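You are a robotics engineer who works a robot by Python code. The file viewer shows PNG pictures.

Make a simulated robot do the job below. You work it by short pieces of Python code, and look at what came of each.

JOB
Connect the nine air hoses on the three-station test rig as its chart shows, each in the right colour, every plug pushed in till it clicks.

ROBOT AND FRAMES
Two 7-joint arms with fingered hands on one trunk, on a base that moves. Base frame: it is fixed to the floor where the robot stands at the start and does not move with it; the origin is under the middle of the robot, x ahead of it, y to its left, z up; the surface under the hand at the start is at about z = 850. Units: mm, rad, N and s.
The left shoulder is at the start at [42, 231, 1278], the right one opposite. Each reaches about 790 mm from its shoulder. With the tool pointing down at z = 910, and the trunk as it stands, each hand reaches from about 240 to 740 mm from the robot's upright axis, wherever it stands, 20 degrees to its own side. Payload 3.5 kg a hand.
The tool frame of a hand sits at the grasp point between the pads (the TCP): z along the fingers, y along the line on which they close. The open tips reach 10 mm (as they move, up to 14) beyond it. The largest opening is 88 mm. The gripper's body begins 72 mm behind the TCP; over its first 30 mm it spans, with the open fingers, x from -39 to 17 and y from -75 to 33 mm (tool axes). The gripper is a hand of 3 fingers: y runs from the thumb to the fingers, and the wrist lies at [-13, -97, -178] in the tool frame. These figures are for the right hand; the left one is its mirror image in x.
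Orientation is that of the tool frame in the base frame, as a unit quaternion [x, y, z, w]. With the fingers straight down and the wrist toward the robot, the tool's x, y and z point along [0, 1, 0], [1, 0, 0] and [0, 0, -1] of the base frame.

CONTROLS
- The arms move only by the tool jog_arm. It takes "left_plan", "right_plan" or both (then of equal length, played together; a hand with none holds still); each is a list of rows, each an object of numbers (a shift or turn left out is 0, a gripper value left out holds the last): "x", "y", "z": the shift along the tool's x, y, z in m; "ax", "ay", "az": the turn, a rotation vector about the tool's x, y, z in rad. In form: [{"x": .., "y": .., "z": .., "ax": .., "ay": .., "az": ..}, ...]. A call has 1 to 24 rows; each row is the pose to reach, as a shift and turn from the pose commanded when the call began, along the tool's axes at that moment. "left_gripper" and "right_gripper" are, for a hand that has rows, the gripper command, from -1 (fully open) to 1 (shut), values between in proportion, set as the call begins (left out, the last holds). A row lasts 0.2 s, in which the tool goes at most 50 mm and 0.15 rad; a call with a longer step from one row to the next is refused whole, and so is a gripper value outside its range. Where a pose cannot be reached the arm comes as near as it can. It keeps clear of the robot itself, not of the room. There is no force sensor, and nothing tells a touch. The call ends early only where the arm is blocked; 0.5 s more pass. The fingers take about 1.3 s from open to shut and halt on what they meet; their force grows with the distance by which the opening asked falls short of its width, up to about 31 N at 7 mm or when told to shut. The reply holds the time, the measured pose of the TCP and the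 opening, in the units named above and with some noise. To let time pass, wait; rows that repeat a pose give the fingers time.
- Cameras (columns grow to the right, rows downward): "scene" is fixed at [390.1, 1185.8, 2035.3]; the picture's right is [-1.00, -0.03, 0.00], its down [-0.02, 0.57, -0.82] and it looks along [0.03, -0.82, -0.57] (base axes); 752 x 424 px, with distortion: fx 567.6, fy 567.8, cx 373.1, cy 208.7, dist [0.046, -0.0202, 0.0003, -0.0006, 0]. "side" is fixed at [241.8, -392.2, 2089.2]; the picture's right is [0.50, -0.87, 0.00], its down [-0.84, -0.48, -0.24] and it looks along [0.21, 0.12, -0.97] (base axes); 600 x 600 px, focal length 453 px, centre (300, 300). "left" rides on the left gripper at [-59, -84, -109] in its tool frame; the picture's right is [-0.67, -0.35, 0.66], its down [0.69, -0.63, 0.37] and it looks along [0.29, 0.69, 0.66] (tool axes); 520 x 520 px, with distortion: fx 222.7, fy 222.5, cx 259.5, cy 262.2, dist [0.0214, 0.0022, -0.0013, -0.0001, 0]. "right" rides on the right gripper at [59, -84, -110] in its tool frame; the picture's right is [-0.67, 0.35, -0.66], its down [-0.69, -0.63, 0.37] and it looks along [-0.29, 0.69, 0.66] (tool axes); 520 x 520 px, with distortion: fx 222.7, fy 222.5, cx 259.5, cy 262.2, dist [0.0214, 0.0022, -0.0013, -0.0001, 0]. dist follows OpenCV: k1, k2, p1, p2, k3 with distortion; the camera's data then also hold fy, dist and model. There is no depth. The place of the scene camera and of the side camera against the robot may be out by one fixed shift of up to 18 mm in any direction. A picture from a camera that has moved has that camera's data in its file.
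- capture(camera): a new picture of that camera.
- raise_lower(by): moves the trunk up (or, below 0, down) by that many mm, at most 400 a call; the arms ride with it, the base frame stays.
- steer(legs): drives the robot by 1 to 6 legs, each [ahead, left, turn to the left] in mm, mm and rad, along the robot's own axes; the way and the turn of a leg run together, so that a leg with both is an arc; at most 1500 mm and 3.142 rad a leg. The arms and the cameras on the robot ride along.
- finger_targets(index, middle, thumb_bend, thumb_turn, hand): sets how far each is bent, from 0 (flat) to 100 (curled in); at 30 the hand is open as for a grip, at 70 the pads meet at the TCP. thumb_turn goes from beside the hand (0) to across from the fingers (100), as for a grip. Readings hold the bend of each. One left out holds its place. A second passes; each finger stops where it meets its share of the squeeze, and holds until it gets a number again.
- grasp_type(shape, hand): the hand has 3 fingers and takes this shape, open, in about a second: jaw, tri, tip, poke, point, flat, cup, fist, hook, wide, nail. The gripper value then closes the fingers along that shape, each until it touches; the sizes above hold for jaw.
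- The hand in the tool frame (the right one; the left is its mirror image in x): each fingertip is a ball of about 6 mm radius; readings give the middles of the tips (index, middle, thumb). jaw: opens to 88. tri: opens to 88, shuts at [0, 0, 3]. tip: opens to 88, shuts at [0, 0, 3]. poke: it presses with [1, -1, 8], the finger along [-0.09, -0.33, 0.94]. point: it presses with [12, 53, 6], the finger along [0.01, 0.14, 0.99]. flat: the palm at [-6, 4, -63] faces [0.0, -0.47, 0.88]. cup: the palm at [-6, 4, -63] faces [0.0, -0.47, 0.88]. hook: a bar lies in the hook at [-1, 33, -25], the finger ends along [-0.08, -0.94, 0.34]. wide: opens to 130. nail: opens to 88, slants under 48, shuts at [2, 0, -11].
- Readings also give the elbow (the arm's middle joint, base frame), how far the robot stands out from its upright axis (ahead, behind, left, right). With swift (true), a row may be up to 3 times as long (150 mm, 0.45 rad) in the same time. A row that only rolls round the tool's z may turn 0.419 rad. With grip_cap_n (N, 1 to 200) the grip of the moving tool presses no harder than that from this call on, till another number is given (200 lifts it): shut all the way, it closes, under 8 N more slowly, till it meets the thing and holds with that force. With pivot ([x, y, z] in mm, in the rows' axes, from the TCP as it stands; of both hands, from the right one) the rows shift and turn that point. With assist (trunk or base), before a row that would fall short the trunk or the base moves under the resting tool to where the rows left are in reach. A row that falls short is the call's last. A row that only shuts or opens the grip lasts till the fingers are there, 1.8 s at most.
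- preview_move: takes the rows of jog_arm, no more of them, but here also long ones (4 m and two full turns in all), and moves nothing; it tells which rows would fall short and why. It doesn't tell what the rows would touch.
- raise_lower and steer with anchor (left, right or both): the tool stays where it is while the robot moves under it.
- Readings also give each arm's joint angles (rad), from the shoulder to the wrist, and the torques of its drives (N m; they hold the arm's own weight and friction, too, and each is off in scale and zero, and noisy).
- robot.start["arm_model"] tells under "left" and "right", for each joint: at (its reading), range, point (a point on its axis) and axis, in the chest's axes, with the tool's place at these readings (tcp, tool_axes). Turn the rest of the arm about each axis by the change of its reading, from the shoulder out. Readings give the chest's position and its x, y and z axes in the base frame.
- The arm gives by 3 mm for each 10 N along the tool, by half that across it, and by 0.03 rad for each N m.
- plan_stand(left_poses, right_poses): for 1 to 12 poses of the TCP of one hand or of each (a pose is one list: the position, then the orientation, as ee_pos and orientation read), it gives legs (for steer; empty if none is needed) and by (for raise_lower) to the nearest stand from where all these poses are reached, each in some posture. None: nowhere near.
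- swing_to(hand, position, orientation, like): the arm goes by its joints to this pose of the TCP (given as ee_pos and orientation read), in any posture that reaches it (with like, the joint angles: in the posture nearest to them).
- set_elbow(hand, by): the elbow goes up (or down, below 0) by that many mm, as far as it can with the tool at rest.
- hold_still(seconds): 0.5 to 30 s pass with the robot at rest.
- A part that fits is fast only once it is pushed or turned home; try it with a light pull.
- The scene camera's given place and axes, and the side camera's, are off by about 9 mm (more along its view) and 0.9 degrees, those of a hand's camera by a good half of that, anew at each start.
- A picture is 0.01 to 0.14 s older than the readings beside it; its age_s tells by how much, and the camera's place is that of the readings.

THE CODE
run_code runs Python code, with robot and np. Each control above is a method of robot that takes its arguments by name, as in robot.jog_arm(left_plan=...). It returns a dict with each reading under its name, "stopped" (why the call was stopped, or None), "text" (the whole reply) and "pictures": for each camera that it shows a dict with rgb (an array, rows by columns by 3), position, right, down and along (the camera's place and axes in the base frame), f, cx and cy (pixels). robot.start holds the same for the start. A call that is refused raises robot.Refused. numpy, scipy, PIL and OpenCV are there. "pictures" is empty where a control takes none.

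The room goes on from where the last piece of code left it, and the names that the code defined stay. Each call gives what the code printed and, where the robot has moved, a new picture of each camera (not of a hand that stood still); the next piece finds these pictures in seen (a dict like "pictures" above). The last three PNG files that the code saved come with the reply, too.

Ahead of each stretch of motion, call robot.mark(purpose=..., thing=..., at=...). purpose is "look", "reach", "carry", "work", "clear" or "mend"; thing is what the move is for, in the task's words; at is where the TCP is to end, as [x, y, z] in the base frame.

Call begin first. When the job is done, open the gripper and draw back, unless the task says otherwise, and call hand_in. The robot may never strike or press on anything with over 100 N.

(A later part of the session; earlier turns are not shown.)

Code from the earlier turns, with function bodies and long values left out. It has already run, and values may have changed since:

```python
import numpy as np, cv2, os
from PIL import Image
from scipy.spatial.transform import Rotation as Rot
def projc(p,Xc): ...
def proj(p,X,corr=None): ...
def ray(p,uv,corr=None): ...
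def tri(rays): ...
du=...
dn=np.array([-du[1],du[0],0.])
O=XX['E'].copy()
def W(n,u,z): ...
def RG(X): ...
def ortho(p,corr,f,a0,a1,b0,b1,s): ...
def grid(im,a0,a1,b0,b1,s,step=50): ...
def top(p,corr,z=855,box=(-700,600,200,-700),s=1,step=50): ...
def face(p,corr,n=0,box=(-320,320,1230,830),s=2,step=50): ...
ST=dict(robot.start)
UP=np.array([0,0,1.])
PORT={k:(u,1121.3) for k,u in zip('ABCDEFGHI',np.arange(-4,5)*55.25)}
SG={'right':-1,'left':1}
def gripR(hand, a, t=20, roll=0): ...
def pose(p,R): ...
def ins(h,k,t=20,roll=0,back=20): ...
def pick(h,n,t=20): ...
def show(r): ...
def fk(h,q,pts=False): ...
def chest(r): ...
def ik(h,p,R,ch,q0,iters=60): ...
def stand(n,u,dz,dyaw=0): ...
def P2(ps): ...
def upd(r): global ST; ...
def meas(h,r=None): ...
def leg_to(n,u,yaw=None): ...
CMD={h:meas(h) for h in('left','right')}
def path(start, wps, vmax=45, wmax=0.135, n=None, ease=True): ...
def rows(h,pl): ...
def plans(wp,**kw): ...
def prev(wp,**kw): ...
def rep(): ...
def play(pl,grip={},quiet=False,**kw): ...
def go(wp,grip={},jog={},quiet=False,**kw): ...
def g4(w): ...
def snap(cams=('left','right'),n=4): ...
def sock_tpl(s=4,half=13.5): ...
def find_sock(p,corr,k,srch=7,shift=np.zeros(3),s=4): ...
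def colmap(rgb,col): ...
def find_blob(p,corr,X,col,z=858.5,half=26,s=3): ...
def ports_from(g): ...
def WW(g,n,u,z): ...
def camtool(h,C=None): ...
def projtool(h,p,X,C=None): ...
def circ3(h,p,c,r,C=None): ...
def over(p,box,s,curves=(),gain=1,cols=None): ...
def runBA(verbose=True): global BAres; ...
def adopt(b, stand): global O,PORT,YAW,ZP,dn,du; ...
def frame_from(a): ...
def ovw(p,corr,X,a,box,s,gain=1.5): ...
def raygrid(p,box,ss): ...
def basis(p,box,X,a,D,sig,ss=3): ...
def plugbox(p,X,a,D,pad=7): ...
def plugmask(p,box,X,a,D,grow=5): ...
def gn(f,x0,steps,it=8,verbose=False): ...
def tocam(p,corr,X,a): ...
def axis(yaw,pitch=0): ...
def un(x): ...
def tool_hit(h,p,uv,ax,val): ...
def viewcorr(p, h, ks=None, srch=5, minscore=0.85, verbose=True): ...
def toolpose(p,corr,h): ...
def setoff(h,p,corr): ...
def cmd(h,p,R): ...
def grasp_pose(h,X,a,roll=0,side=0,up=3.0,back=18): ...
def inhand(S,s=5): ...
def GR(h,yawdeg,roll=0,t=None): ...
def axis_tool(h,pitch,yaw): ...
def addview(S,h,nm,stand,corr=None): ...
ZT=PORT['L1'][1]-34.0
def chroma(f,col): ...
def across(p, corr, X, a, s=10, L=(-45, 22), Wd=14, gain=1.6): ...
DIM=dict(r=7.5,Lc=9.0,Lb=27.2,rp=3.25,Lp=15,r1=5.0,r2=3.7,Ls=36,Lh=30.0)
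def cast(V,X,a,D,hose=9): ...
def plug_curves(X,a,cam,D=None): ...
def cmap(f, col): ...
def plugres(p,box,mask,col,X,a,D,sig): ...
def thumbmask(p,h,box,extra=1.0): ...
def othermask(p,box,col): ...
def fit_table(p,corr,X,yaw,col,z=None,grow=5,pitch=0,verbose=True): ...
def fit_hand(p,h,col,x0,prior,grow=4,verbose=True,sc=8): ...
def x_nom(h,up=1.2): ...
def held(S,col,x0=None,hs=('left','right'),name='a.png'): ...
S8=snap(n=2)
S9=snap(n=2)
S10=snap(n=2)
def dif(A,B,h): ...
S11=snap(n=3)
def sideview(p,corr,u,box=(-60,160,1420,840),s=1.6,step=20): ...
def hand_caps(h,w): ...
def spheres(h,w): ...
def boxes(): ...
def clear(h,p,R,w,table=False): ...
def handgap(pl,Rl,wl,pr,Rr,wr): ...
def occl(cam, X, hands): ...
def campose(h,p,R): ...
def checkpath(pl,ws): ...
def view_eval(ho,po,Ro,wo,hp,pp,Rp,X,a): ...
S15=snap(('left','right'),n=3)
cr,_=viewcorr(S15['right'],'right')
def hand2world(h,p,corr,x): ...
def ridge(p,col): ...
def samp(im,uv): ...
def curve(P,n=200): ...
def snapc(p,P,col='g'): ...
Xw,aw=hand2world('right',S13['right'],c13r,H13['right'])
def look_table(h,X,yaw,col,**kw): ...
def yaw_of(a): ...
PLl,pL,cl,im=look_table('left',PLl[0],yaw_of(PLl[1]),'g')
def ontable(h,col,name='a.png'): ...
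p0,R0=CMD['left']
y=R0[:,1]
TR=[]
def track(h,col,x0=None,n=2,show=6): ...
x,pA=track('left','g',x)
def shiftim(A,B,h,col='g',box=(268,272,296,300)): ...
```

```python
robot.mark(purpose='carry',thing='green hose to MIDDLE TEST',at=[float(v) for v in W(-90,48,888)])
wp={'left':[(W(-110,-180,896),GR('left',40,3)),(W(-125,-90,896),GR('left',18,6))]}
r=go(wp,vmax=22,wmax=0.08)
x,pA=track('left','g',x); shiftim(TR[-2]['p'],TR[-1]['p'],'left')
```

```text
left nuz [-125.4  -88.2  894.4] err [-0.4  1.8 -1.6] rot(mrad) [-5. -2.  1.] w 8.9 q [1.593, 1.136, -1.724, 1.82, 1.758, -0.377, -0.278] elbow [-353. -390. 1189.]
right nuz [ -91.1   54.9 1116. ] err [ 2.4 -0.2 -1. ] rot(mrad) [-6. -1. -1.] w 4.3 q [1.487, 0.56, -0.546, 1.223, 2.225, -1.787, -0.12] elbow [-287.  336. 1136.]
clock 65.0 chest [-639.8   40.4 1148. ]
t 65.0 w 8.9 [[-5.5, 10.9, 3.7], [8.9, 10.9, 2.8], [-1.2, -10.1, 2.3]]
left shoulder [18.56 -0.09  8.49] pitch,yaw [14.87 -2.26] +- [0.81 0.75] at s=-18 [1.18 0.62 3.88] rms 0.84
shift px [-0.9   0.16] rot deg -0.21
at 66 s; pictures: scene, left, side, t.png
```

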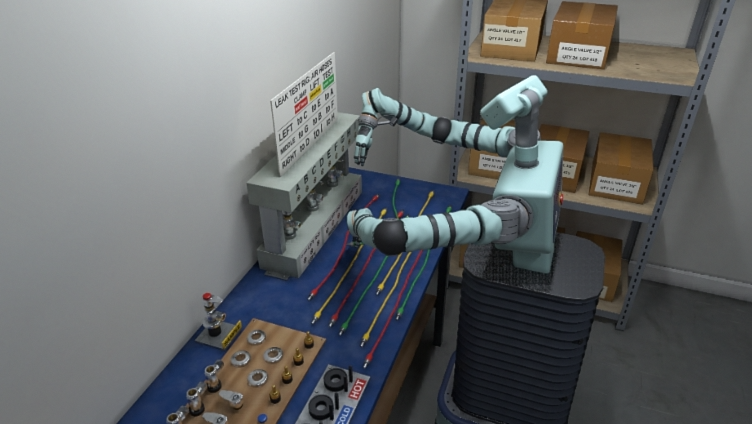

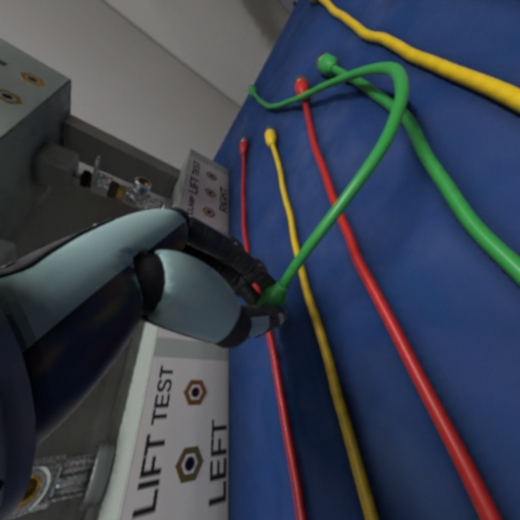

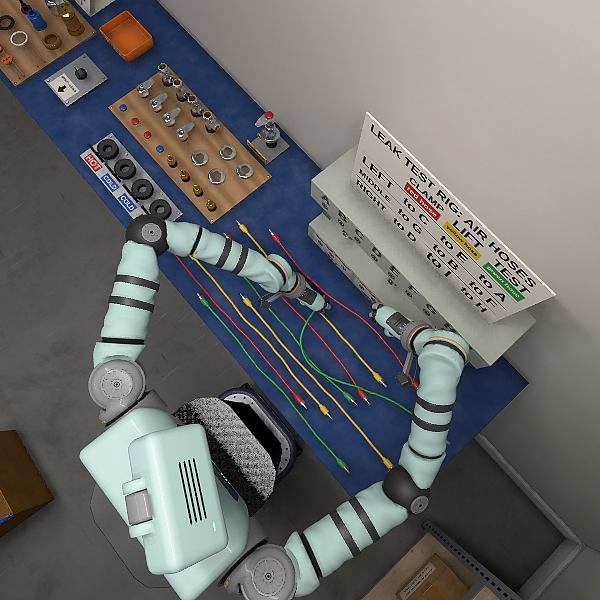

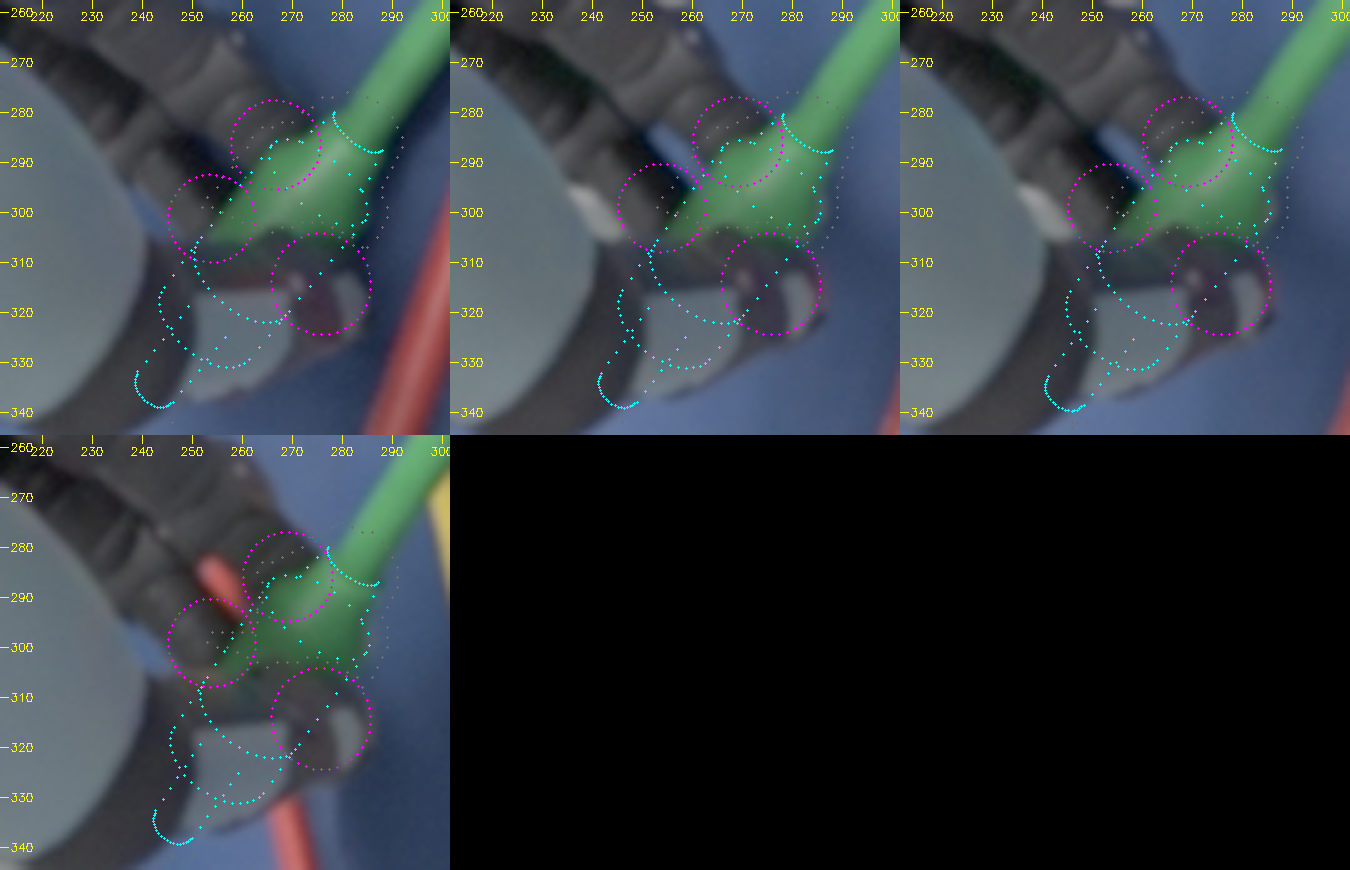

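```python
xL=x.copy()
def hold_pose(h,x,X,a,roll):
    # tool pose that puts the held plug's shoulder at X with axis a
    at=axis_tool(h,x[3],x[4]); Rg=gripR(h,a,np.degrees(x[3]),roll); a0=Rg.T@a
    v=np.cross(at,a0); Rf=Rot.from_rotvec(v/ (np.linalg.norm(v)+1e-12)*np.arcsin(np.linalg.norm(v))).as_matrix(); R=Rg@Rf
    return X-R@x[:3],R
X=W(-62,48,PORT['M3'][1]); xg=xL.copy(); xg[3]=np.radians(13); xg[4]=0
pp,Rp=hold_pose('left',xg,X,dn,8)
print(RG(pp),clear('left',pp+dn*62,Rp,9)[:4])
for n,u,z,yaw,roll,t in[(-35,150,885,-5,10,12),(-35,150,885,-5,25,12),(-35,150,885,-5,40,12),(-30,140,885,0,30,12),(-30,140,885,-10,30,12),(-30,150,885,-15,30,12),(-30,150,875,-10,40,12)]:
    print((n,u,z,yaw,roll,t),view_eval('right',W(n,u,z),GR('right',yaw,roll,t),22,'left',pp,Rp,X,dn))
```

```text
[-82.    47.52 890.4 ] [(4.8, 'base', 'f'), (22.0, 'beam', 'w'), (38.1, 'lever0', 'w'), (42.5, 'spout0', 'w')]
(-35, 150, 885, -5, 10, 12) {'oc': array([14.1,  8.1,  2.8, -3.5, -0.6,  3.5]), 'uv': array([264., 212.]), 'd': 221, 'elev': 21, 'behind': 20, 'clr': (18.3, 'base', 'f'), 'gap': 53}
(-35, 150, 885, -5, 25, 12) {'oc': array([14.5,  8.4,  3.2, -2.6,  0.3,  5.3]), 'uv': array([242., 225.]), 'd': 229, 'elev': 13, 'behind': 19, 'clr': (18.5, 'base', 'f'), 'gap': 60}
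(-35, 150, 885, -5, 40, 12) {'oc': array([14.9,  8.9,  3.8, -1.3,  0.9,  6.1]), 'uv': array([221., 239.]), 'd': 234, 'elev': 5, 'behind': 19, 'clr': (18.6, 'base', 'f'), 'gap': 67}
(-30, 140, 885, 0, 30, 12) {'oc': array([15.7,  9.5,  4.2, -1.7, -0.3,  4.8]), 'uv': array([237., 235.]), 'd': 224, 'elev': 11, 'behind': 16, 'clr': (14.8, 'base', 'f'), 'gap': 56}
(-30, 140, 885, -10, 30, 12) {'oc': array([13.7,  7.8,  2.7, -2.7,  0.7,  5.9]), 'uv': array([227., 223.]), 'd': 216, 'elev': 11, 'behind': 22, 'clr': (12.3, 'base', 'f'), 'gap': 55}
(-30, 150, 885, -15, 30, 12) {'oc': array([13. ,  7.2,  2.2, -2.9,  1.2,  6.3]), 'uv': array([222., 213.]), 'd': 221, 'elev': 11, 'behind': 24, 'clr': (11.2, 'base', 'f'), 'gap': 63}
(-30, 150, 875, -10, 40, 12) {'oc': array([14.5,  8.6,  3.7, -1. ,  1.4,  6.6]), 'uv': array([221., 223.]), 'd': 227, 'elev': 2, 'behind': 21, 'clr': (12.6, 'base', 'f'), 'gap': 70}
at 66 s; pictures: none, as the robot has not moved
```

```python
wp={'left':[(W(-105,-10,893),GR('left',6,8)),cmd('left',pp,Rp)],
    'right':[(W(-75,150,1010),GR('right',-3,15,8)),(W(-35,150,890),GR('right',-5,25,12))]}
pl=plans(wp,vmax=24,wmax=0.08); checkpath(pl,{'left':9,'right':22})
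robot.mark(purpose='carry',thing='green hose to MIDDLE TEST',at=[float(v) for v in pp])
r=play(pl,grip={'right':g4(24)})
x,pA=track('left','g',x); shiftim(TR[-2]['p'],TR[-1]['p'],'left')
S16=snap(n=4); cl,_=viewcorr(S16['left'],'left'); cr,_=viewcorr(S16['right'],'right'); setoff('left',S16['left'],cl); setoff('right',S16['right'],cr)
Xw,aw=hand2world('left',S16['left'],cl,x); print(RG(Xw),RG(O+aw))
def cross_img(p,c,Xw,aw,s=10):
    q=proj(p,Xw-8*aw,c).round().astype(int); box=(q[0]-38,q[1]-38,q[0]+38,q[1]+38)
    return np.hstack([ovw(p,c,Xw,aw,box,s),over(p,box,s,gain=1.5)])
Image.fromarray(cross_img(S16['right'],cr,Xw,aw)).save('a.png')
```

```text
left least clearance ((66.6, 'base', 'f'), 12) of 13
right least clearance ((18.5, 'base', 'f'), 12) of 13
hand gap 61.3
left nuz [-82.9  47.5 890.3] err [-1.2  1.6  0.6] rot(mrad) [-3. -3. -3.] w 2.1 q [1.487, 0.686, -1.435, 1.34, 2.182, -0.7, -0.791] elbow [-295. -284. 1124.]
right nuz [-35.  151.3 889.2] err [ 0.   1.3 -0.8] rot(mrad) [-7. -5. -2.] w 25.6 q [0.913, 0.469, -0.244, 1.117, 1.963, -1.44, -0.909] elbow [-358.  366.  976.]
clock 69.5 chest [-640.3   40.4 1148.5]
t 69.5 w 2.1 [[-6.2, 8.4, 4.8], [9.3, 7.3, 3.1], [0.2, -7.8, 3.3]]
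left shoulder [17.12 -0.28 18.73] pitch,yaw [29.   -0.61] +- [0.96 0.75] at s=-18 [ 1.37 -0.09 10.01] rms 0.97
Traceback (most recent call last):
  File "code58", line 7, in <module>
    x,pA=track('left','g',x); shiftim(TR[-2]['p'],TR[-1]['p'],'left')
                              ~~~~~~~^^^^^^^^^^^^^^^^^^^^^^^^^^^^^^^^
  File "code55", line 6, in shiftim
    Wm=np.eye(2,3,dtype=np.float32); cc,Wm=cv2.findTransformECC(a,b_,Wm,cv2.MOTION_EUCLIDEAN,(3,100,1e-6),None,1); c=np.array([14,14,1.])
                                           ~~~~~~~~~~~~~~~~~~~~^^^^^^^^^^^^^^^^^^^^^^^^^^^^^^^^^^^^^^^^^^^^^^^^^^
cv2.error: OpenCV(4.12.0) /io/opencv/modules/video/src/ecc.cpp:589: error: (-7:Iterations do not converge) The algorithm stopped before its convergence. The correlation is going to be minimized. Images may be uncorrelated or non-overlapped in function 'findTransformECC'
at 70 s; pictures: scene, right, left, side, t.png
```

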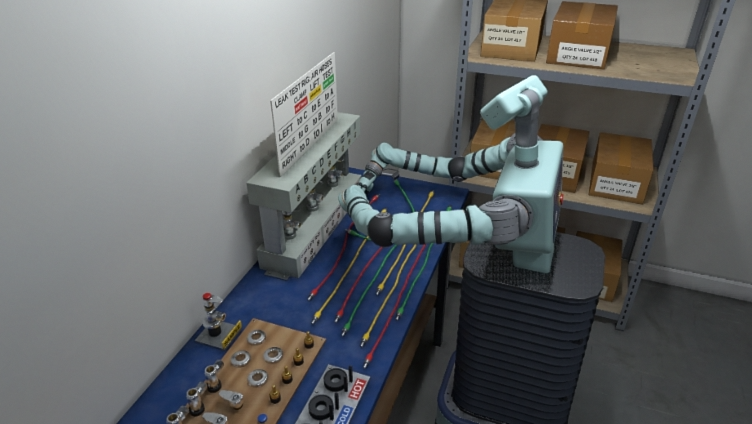

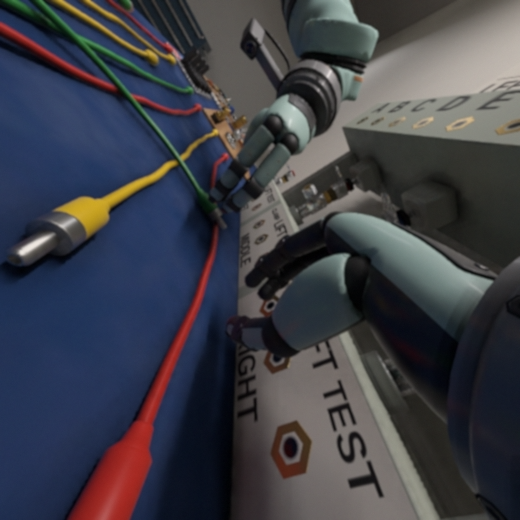

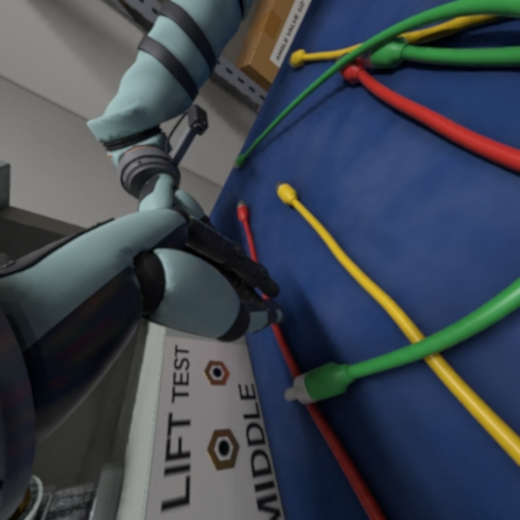

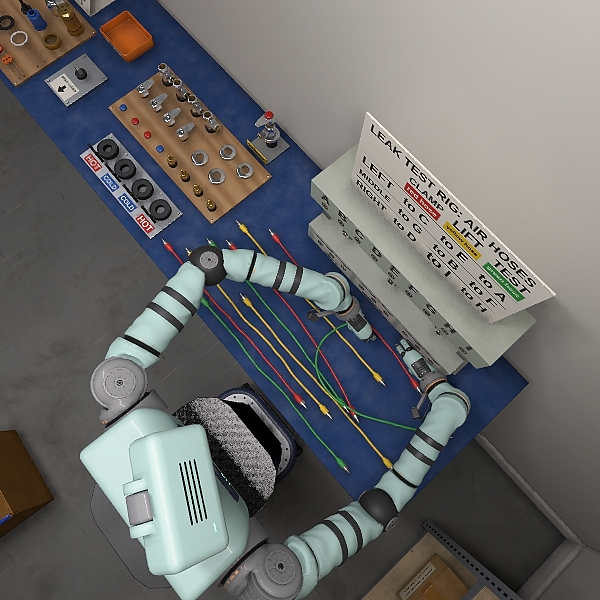

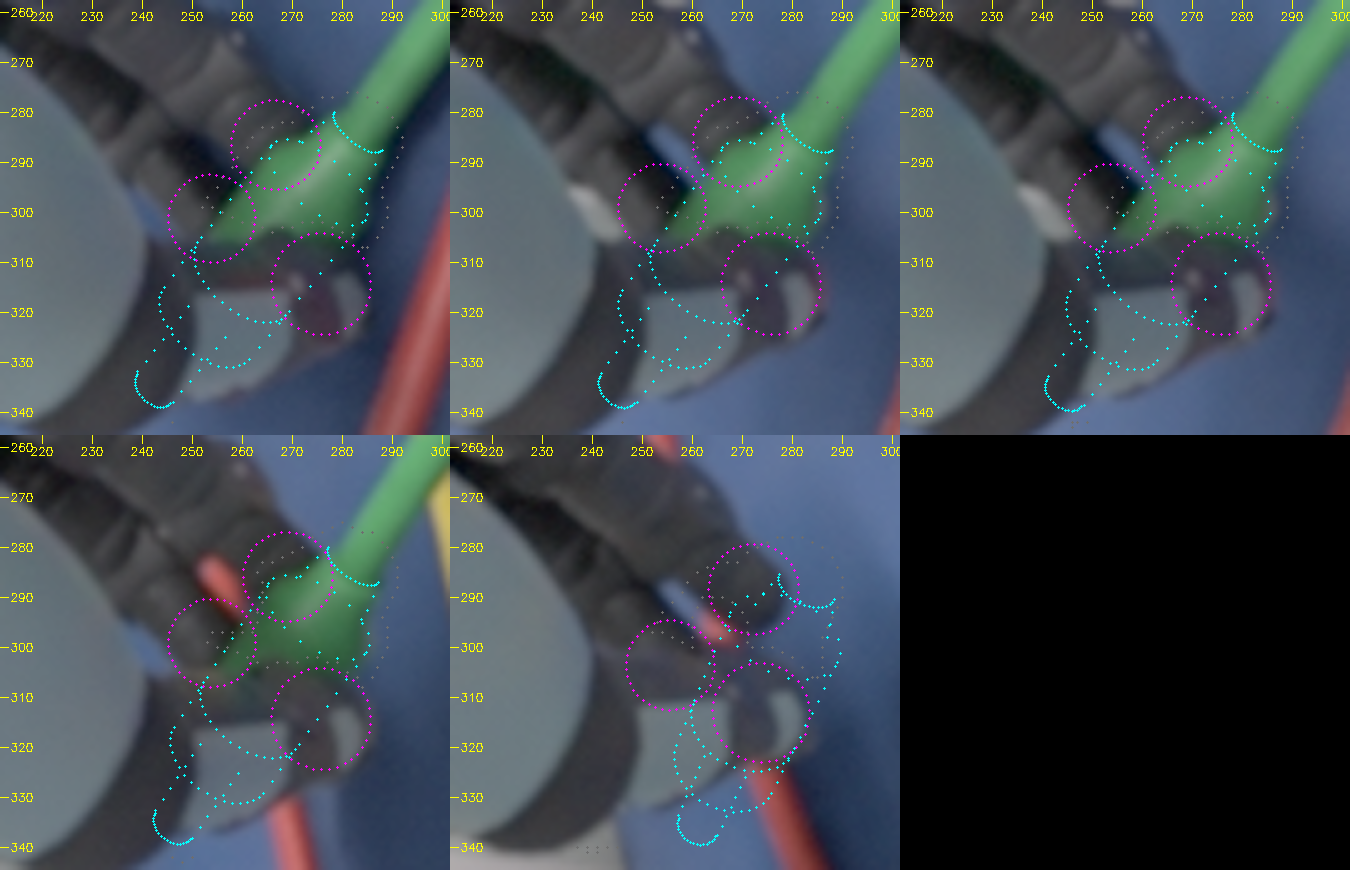

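```python
robot.mark(purpose='mend',thing='green hose (dropped; left plug)',at=[float(v) for v in W(-60,12,860)])
r=upd(robot.grasp_type(shape='nail',hand='left')); print(ST['left_width'],ST['left_bend'],ST['left_fingertips'])
N0=snap(n=2)
r=play({'left':[CMD['left']]},grip={'left':g4(25)},quiet=True); print(ST['left_width'],ST['left_bend'],ST['left_fingertips'])
N1=snap(n=3)
def both(S,gain=2.0):
    h='left'; a=over(S['left'],(175,215,335,375),4,[circ3(h,S[h],c,6) for c in S[h]['st'][h+'_fingertips']],gain=gain); b_=over(S['right'],(200,95,328,223),5,gain=gain); return np.hstack([a,b_])
Image.fromarray(both(N0)).save('a.png'); Image.fromarray(both(N1)).save('b.png')
```

```text
87.3 [31.0, 92.0, 33.0, 98.0] [[-1.0, 48.9, 2.0], [7.1, -4.2, -36.7], [0.1, -49.2, 1.5]]
24.3 [71.0, 93.0, 50.0, 100.0] [[-2.0, 16.9, -11.0], [7.9, -4.0, -40.7], [-0.2, -18.1, -12.2]]
at 72 s; pictures: scene, left, side, a.png, b.png
```

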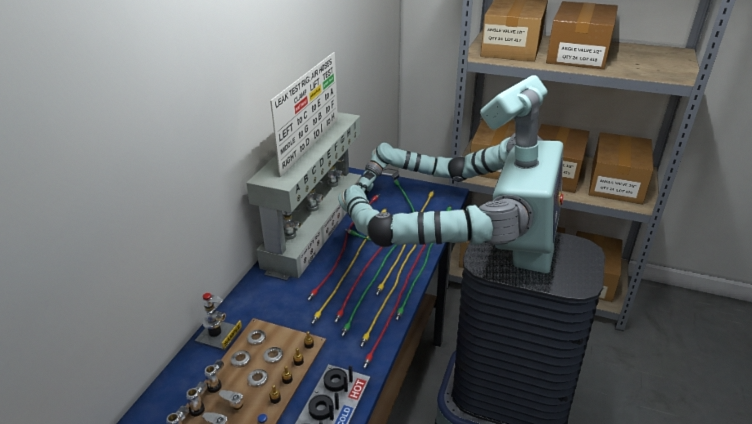

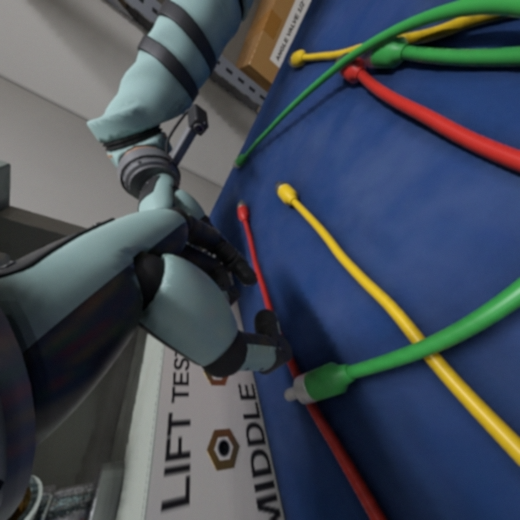

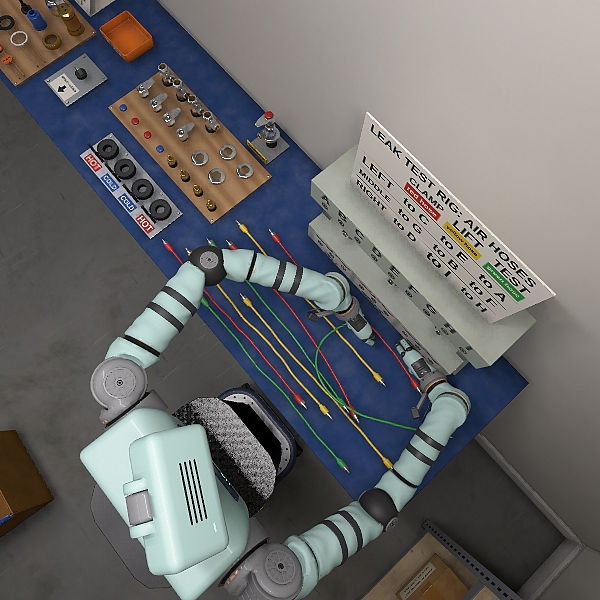

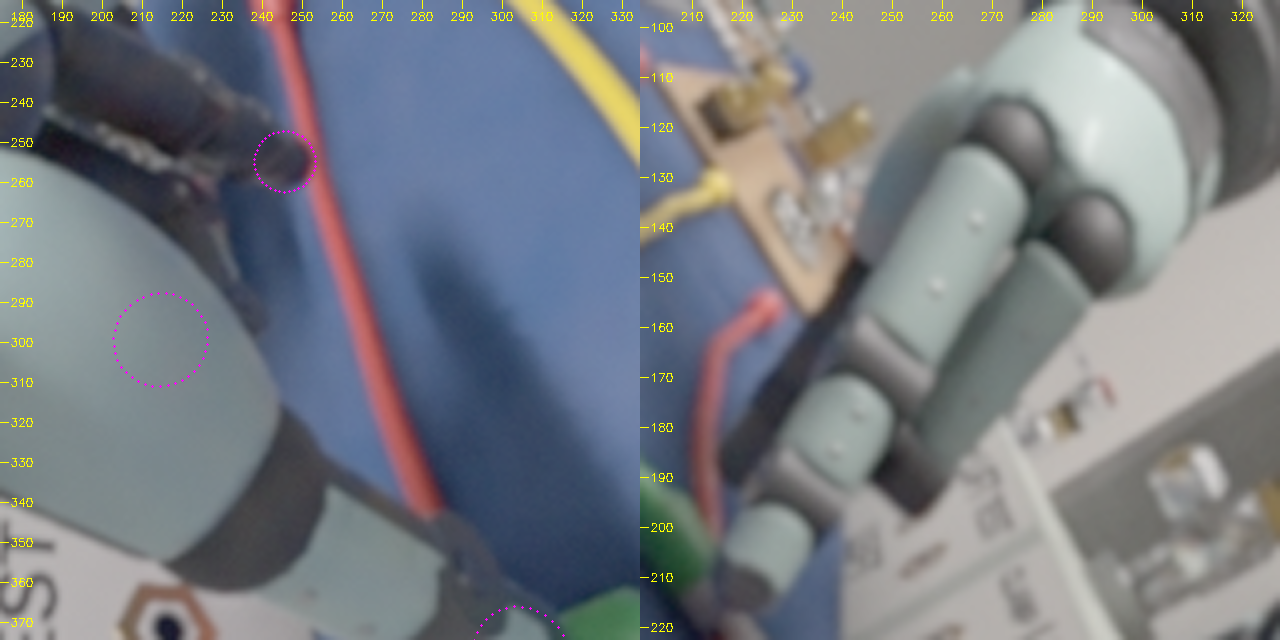

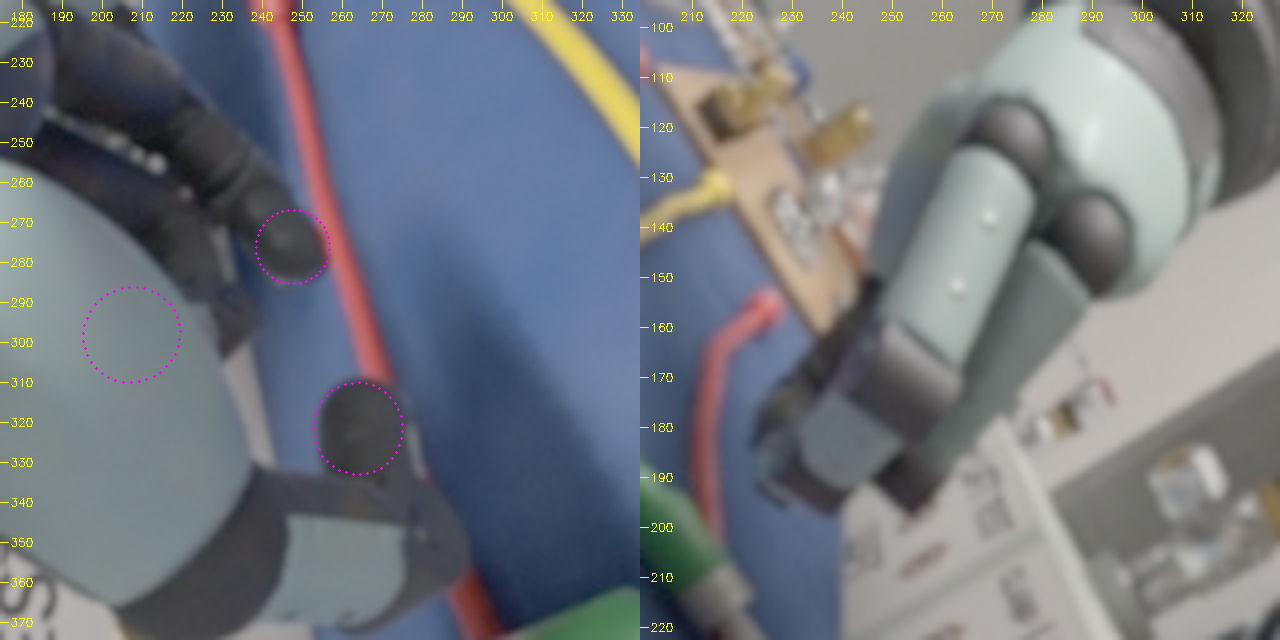

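```python
cl,_=viewcorr(N1['left'],'left'); cr,_=viewcorr(N1['right'],'right'); setoff('left',N1['left'],cl)
def fit_multi(views,col,X,yaw,pitch=0,prior=lambda x:[],grow=3,sc=7):
    x0=np.r_[RG(X),yaw,pitch]
    un=lambda x,p,c:tocam(p,c,W(*x[:3]),axis(x[3],x[4]))
    for k in range(3):
        BM=[]
        for p,c in views:
            Xc,ac=un(x0,p,c); box=plugbox(p,Xc,ac,DIM,grow+4); mask=plugmask(p,box,Xc,ac,DIM,grow+(3 if k==0 else 0))&~othermask(p,box,col)
            if p.get('cam') in SG and p['st'][p['cam']+'_shape']=='jaw': mask&=~thumbmask(p,p['cam'],box)
            BM.append((box,mask))
        f=lambda x:np.concatenate([plugres(p,box,mask,col,*un(x,p,c),DIM,2.5 if k==0 else 1.6)[0]/0.15 for (p,c),(box,mask) in zip(views,BM)]+[np.array(prior(x),float)])
        x0,r,sd=gn(f,x0,np.array([.3,.3,.3,.015,.015]),8)
    ims=[]
    for p,c in views:
        Xc,ac=un(x0,p,c); q=projc(p,Xc-12*ac).round().astype(int); q=np.clip(q-45,0,np.array(p['rgb'].shape[1::-1])-90)
        ims.append(over(p,(q[0],q[1],q[0]+90,q[1]+90),sc,[projc(p,plug_curves(Xc,ac,np.zeros(3),DIM))],1.8,[(0,255,255)]))
    print('plug',x0[:3],'yaw,pitch',np.degrees(x0[3:]),'+-',sd[:3],np.degrees(sd[3:]),'rms',np.sqrt(np.mean(r*r)).round(2))
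    return W(*x0[:3]),axis(x0[3],x0[4]),np.hstack(ims)
X0_=tri([ray(N1['left'],(301,390),cl),ray(N1['right'],(216,213),cr)]); print(RG(X0_))
PLl=fit_multi([(N1['left'],cl),(N1['right'],cr)],'g',X0_,0,0); Image.fromarray(PLl[2]).save('a.png')
Image.fromarray(top(N1['left'],cl,ZT+5,(-50,90,0,-120),6,10)).save('b.png')
# the right middle finger seen from the left camera in S15, on the plane y = its own offset
c15l,_=viewcorr(S15['left'],'left',verbose=False); c15r,_=viewcorr(S15['right'],'right',verbose=False); pt,Rt=toolpose(S15['right'],c15r,'right')
def fplane(A,B):
    y=np.interp(B,[-68,-29,-8.5,3],[24,18.5,12,7]); return pt+np.stack([A,y,B],-1)@Rt.T
im=ortho(S15['left'],c15l,lambda A,B:fplane(A,-B),-40,30,90,-20,7); im=(255*(im/255.)**0.6).astype(np.uint8)
Image.fromarray(grid(im,-40,30,90,-20,7,5)).save('c.png')
```

```text
left sock {'M2': 0.97} shift [ 0.01 -1.3  -0.92] [-1.08  0.59 -0.66] res 0.1
right sock {'A': 0.93, 'B': 0.91, 'L3': 0.93, 'M1': 0.94, 'M2': 0.94, 'R3': 0.91} shift [ 0.28 -1.51  0.48] [0.51 2.38 0.88] res 1.3
left actual [-82.31  47.94 890.5 ] off [-0.55  2.04  0.79] [-2.23 -2.21 -2.12]
[-59.48   6.16 862.65]
plug [-57.45   7.35 858.65] yaw,pitch [-13.68  -1.9 ] +- [0.09 0.08 0.16] [0.15 0.31] rms 0.63
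at 72 s; pictures: a.png, b.png, c.png
```

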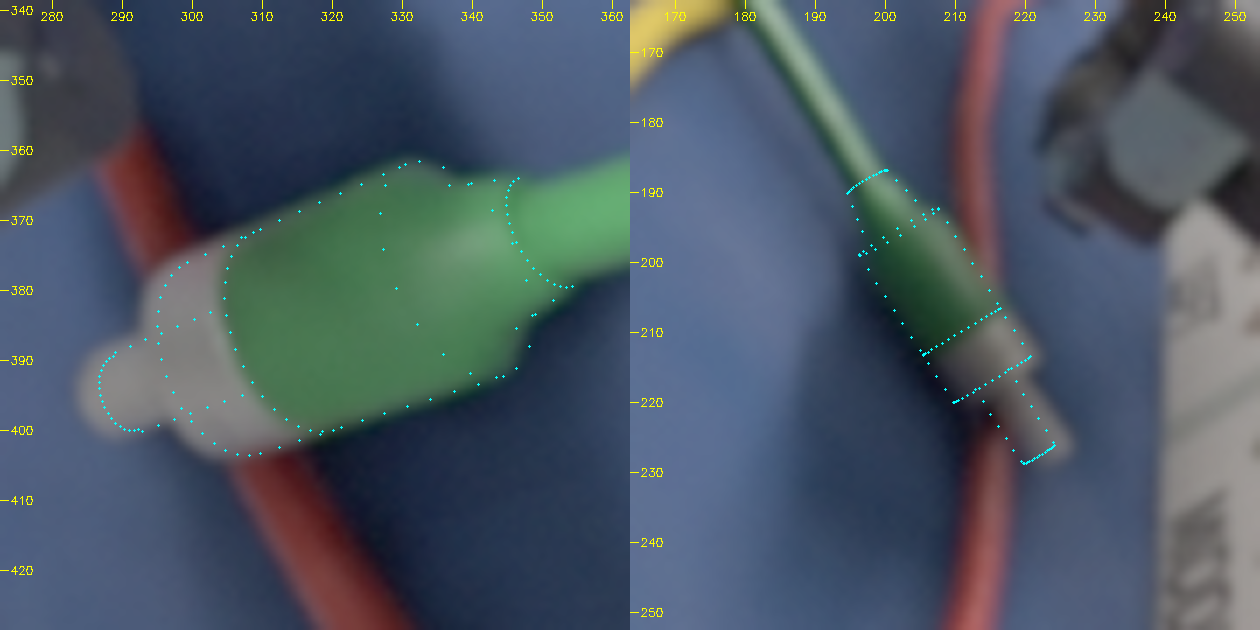

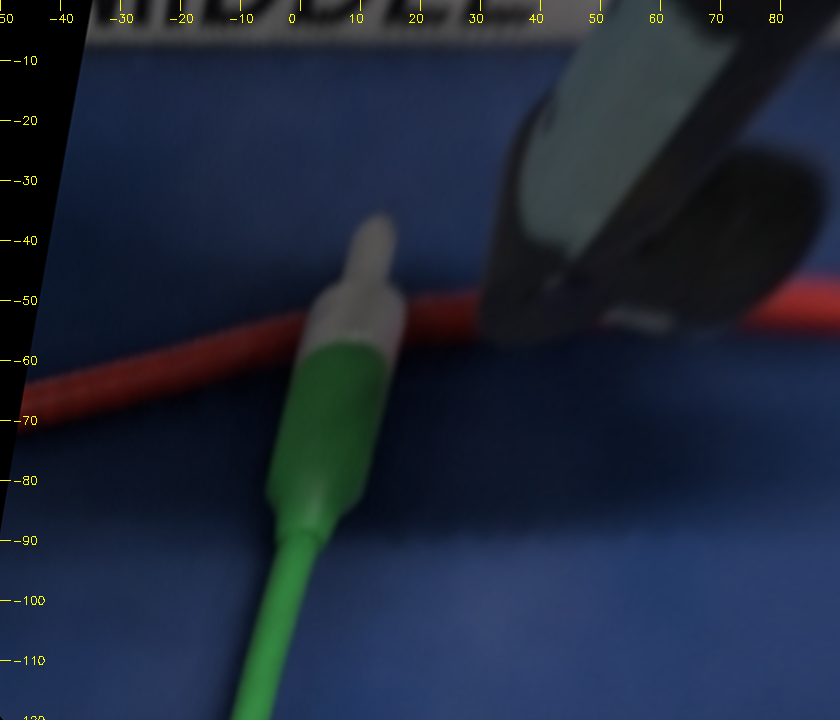

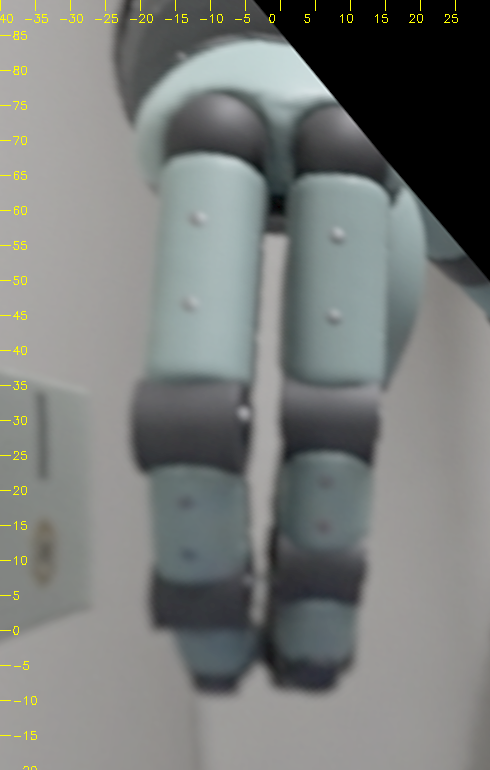

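```python
TILT=0
def x_nom(h,up=1.2,back=19): a=axis_tool(h,np.radians(TILT),0); return np.r_[a*back+[0,0,up],np.radians(TILT),0]
ah=axis(yaw_of(PLl[1])); Xs=W(*RG(PLl[0])[:2],ZT+7.5)+ah*0.7
gl=grasp_pose('left',Xs,ah,2,0,-0.6,19)
robot.mark(purpose='mend',thing='green hose (dropped; left plug)',at=[float(v) for v in gl[0]])
r=upd(robot.grasp_type(shape='jaw',hand='left'))
wp={'left':[cmd('left',gl[0]+UP*28,gl[1]),cmd('left',gl[0]+UP*16,gl[1]),cmd('left',*gl)]}
pl={'left':path(CMD['left'],wp['left'][:1],n=4,ease=False)}; pl['left']+=path(wp['left'][0],wp['left'][1:],n=5)
checkpath(pl,{'left':22,'right':24})
r=play(pl,grip={'left':g4(21)}); print(ST['left_fingertips'],RG(gl[0]))
x,pA=ontable('left','g')
```

```text
left least clearance ((8.7, 'beam', 'w'), 3) of 9
hand gap 64.7
left nuz [-75.2   3.1 860.5] err [-0.5  2.1  2.1] rot(mrad) [-3. -5.  6.] w 20.7 q [1.396, 0.464, -1.168, 0.799, 2.449, -1.461, -0.955] elbow [-292. -229. 1085.]
right nuz [-35.3 151.5 889.3] err [-0.3  1.5 -0.7] rot(mrad) [-5. -5. -2.] w 25.6 q [0.913, 0.466, -0.244, 1.108, 1.963, -1.44, -0.915] elbow [-360.  367.  974.]
clock 75.7 chest [-641.5   41.6 1148.8]
[[-5.5, 15.8, 4.5], [10.0, 16.2, 2.5], [0.0, -16.1, 1.7]] [-75.24   3.05 859.22]
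left sock {'M2': 0.95} shift [-0.4   1.02  0.87] [ 0.72 -0.47  0.58] res 0.1
left actual [-74.34   3.82 860.27] off [0.36 2.82 1.84] [-1.49  0.02  3.98]
left shoulder [17.59  1.36  1.15] pitch,yaw [3.75 5.58] +- [1.24 0.95] at s=-18 [-0.29 -0.4  -0.02] rms 0.66
at 76 s; pictures: scene, left, side, a.png
```

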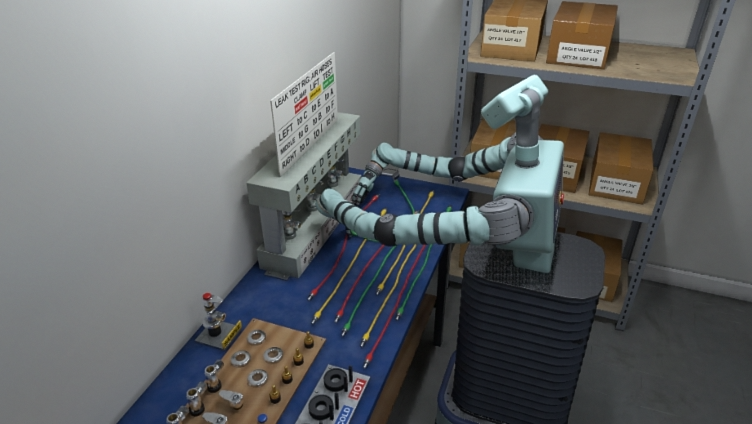

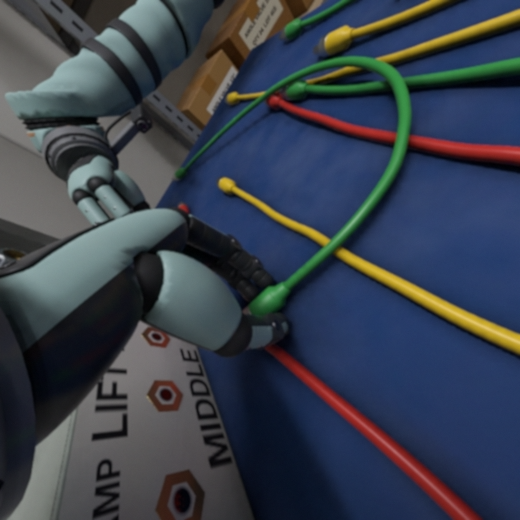

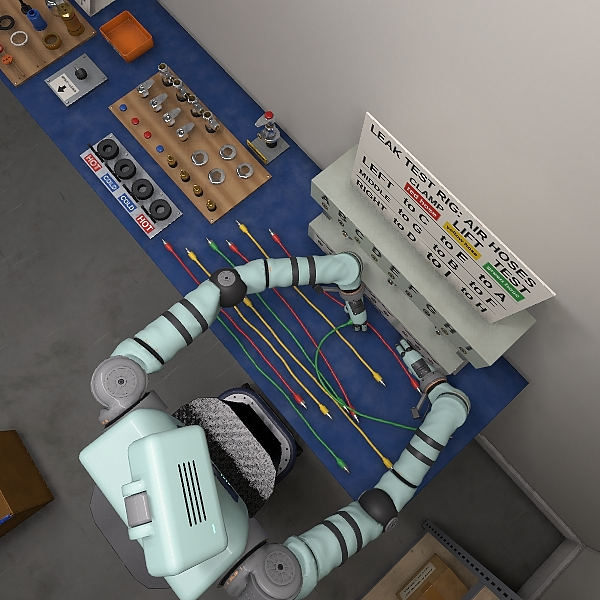

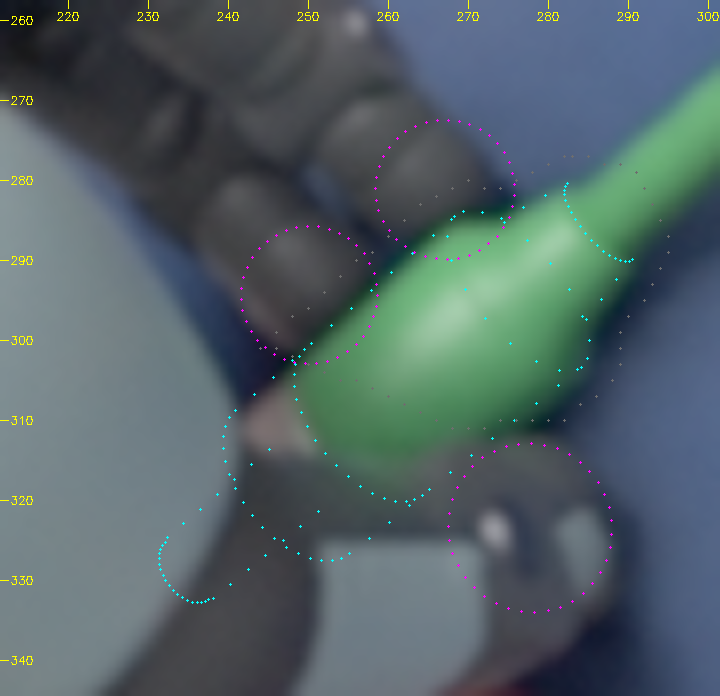

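```python
def shiftim(A,B,h,col='g',box=None):
    box=box or ((268,272,296,300) if h=='left' else (222,270,250,298))
    a=cmap(A['rgbf'],col)[box[1]:box[3],box[0]:box[2]].astype(np.float32); b_=cmap(B['rgbf'],col)[box[1]:box[3],box[0]:box[2]].astype(np.float32)
    try:
        Wm=np.eye(2,3,dtype=np.float32); cc,Wm=cv2.findTransformECC(a,b_,Wm,cv2.MOTION_EUCLIDEAN,(3,100,1e-6),None,1); c=np.array([14,14,1.])
        print('shift px',Wm@c-c[:2],'rot deg',np.degrees(np.arctan2(Wm[1,0],Wm[0,0])).round(2))
    except Exception as e: print('no match')
TR.clear()
p0,R0=CMD['left']
r=play({'left':[(p0-ah*1.6+UP*0.3,R0)]},quiet=True)
r=play({'left':[CMD['left']]},grip={'left':g4(5)},grip_cap_n=14,quiet=True)
x,pA=track('left','g',x)
robot.mark(purpose='carry',thing='green hose to MIDDLE TEST',at=[float(v) for v in W(-80,48,886)])
r=go({'left':[(CMD['left'][0]+UP*27-dn*8+du*4,GR('left',-10,8))]},vmax=8)
x,pA=track('left','g',x); shiftim(TR[-2]['p'],TR[-1]['p'],'left')
```

```text
t 77.6 w 8.8 [[-5.2, 9.1, 2.7], [9.8, 9.3, 2.6], [1.5, -12.2, 2.4]]
left shoulder [19.55 -1.76 -2.61] pitch,yaw [-4.91 -0.75] +- [0.92 0.7 ] at s=-18 [ 1.62 -1.52 -1.07] rms 0.69
left nuz [-83.5   5.2 884.6] err [ 0.8  0.6 -1.1] rot(mrad) [-1. -3. -1.] w 8.7 q [1.358, 0.56, -1.112, 0.967, 2.471, -1.389, -0.895] elbow [-299. -263. 1083.]
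right nuz [-35.  151.2 889.4] err [-0.   1.2 -0.6] rot(mrad) [-7. -5. -2.] w 25.6 q [0.911, 0.468, -0.244, 1.115, 1.963, -1.44, -0.911] elbow [-358.  368.  979.]
clock 79.3 chest [-639.4   40.3 1150.2]
t 79.3 w 8.7 [[-6.1, 9.5, 3.0], [9.8, 9.3, 2.6], [1.5, -12.2, 2.4]]
left shoulder [20.1  -1.04 -2.07] pitch,yaw [-5.19 -0.33] +- [1.02 0.72] at s=-18 [ 2.17 -0.93 -0.44] rms 0.7
shift px [-0.36  0.62] rot deg 2.47
at 79 s; pictures: scene, left, side, t.png
```

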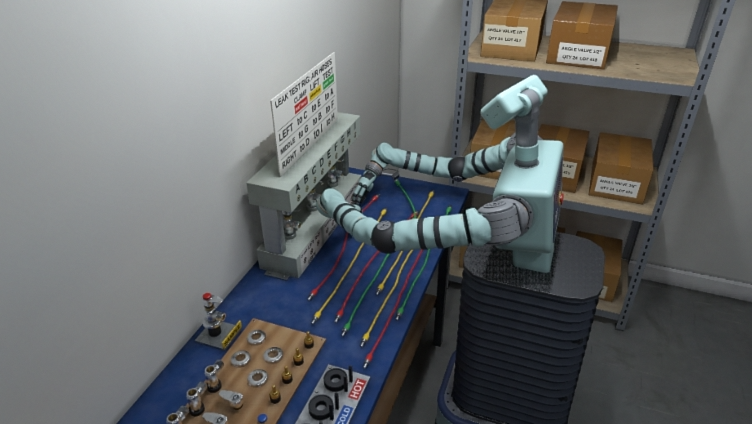

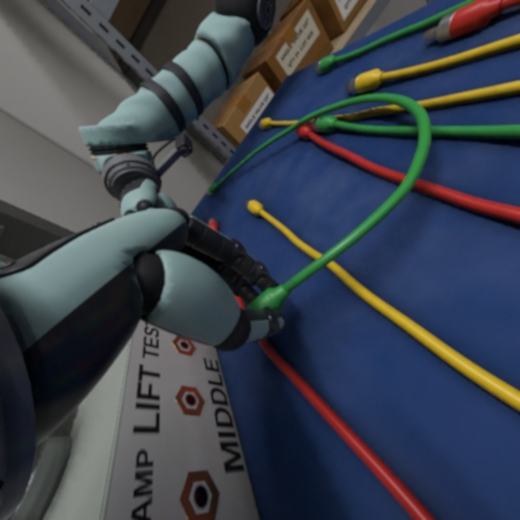

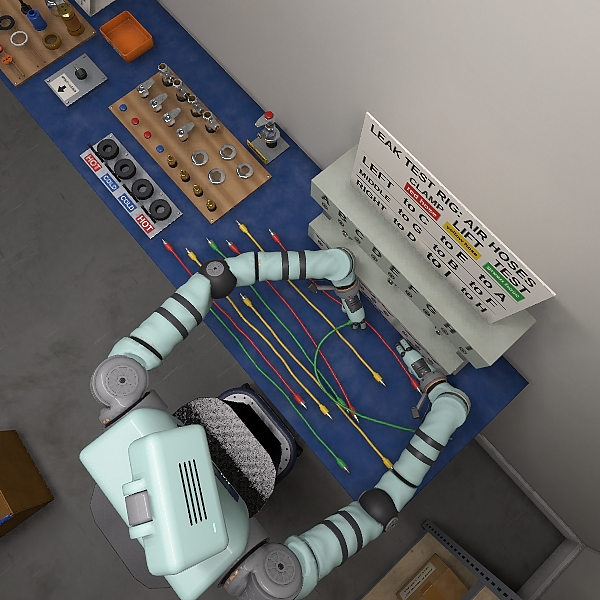

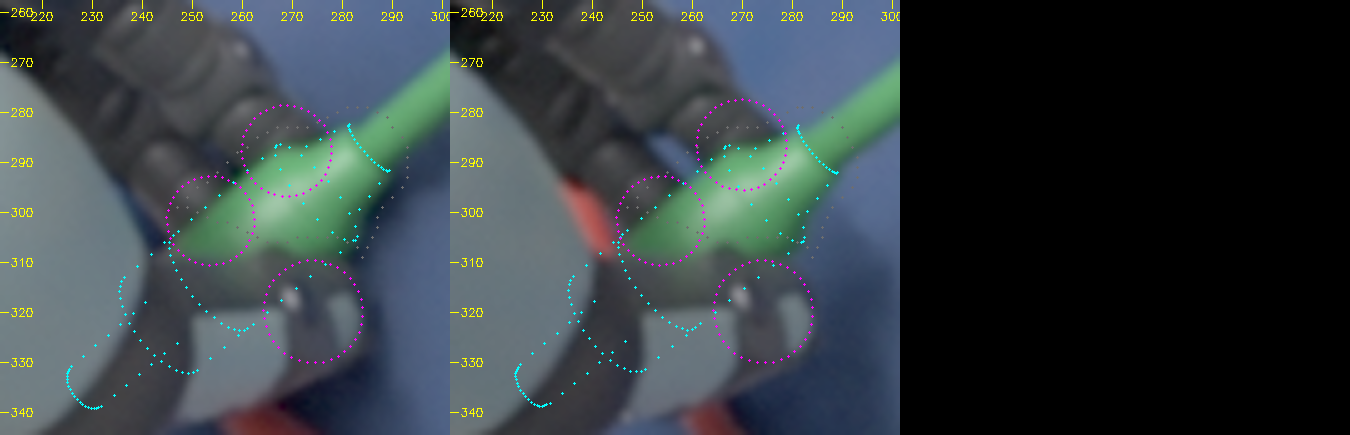

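```python
xg=x.copy(); xg[3]=np.radians(-2); xg[4]=0
X=W(-60,48,PORT['M3'][1]); pp,Rp=hold_pose('left',xg,X,dn,14)
print(clear('left',pp+dn*60,Rp,9)[:5])
r=go({'left':[cmd('left',pp,Rp)]},vmax=10,wmax=0.04)
x,pA=track('left','g',x); shiftim(TR[-2]['p'],TR[-1]['p'],'left')
S16=snap(n=4); cl,_=viewcorr(S16['left'],'left'); cr,_=viewcorr(S16['right'],'right'); setoff('left',S16['left'],cl); setoff('right',S16['right'],cr)
Xw,aw=hand2world('left',S16['left'],cl,x); print(RG(Xw),RG(O+aw))
def cross_img(p,c,Xw,aw,s=10):
    q=proj(p,Xw-8*aw,c).round().astype(int); box=(q[0]-38,q[1]-38,q[0]+38,q[1]+38)
    return np.hstack([ovw(p,c,Xw,aw,box,s),over(p,box,s,gain=1.5)])
Image.fromarray(cross_img(S16['right'],cr,Xw,aw)).save('a.png')
```

```text
[(-1.8, 'base', 'f'), (14.4, 'spout0', 'w'), (20.1, 'beam', 'w'), (20.4, 'valve0', 'w'), (26.0, 'lever0', 'w')]
left nuz [-80.   48.3 884.3] err [0.5 1.7 0.9] rot(mrad) [-5. -0. -3.] w 8.7 q [1.316, 0.518, -1.084, 1.0, 2.402, -1.182, -0.827] elbow [-300. -251. 1070.]
right nuz [-35.1 151.2 889.4] err [-0.1  1.2 -0.6] rot(mrad) [-7. -5. -2.] w 25.6 q [0.911, 0.468, -0.244, 1.114, 1.963, -1.44, -0.911] elbow [-358.  368.  979.]
clock 81.0 chest [-639.5   40.4 1150.2]
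t 81.0 w 8.7 [[-6.1, 9.5, 3.0], [9.8, 9.3, 2.6], [1.5, -12.2, 2.4]]
left shoulder [20.07 -0.91 -2.44] pitch,yaw [-5.11  0.36] +- [1.03 0.74] at s=-18 [ 2.14 -1.03 -0.83] rms 0.7
shift px [-0.14  0.21] rot deg 1.94
left sock {'M2': 0.96, 'M3': 0.97} shift [0.54 0.43 0.7 ] [ 0.12 -0.3   0.59] res 0.1
right sock {'B': 0.9, 'M1': 0.91, 'M2': 0.94, 'R3': 0.91} shift [ 0.42 -1.61  0.08] [ 0.34  4.31 -0.75] res 1.5
left actual [-80.26  47.95 883.69] off [0.25 1.43 0.28] [-4.45  0.84 -1.17]
right actual [-35.24 150.56 888.62] off [-0.24  0.56 -1.38] [-3.03  1.04 -3.99]
[-60.11  46.74 885.17] [ 1.   -0.    0.06]
at 81 s; pictures: scene, left, side, t.png, a.png
```

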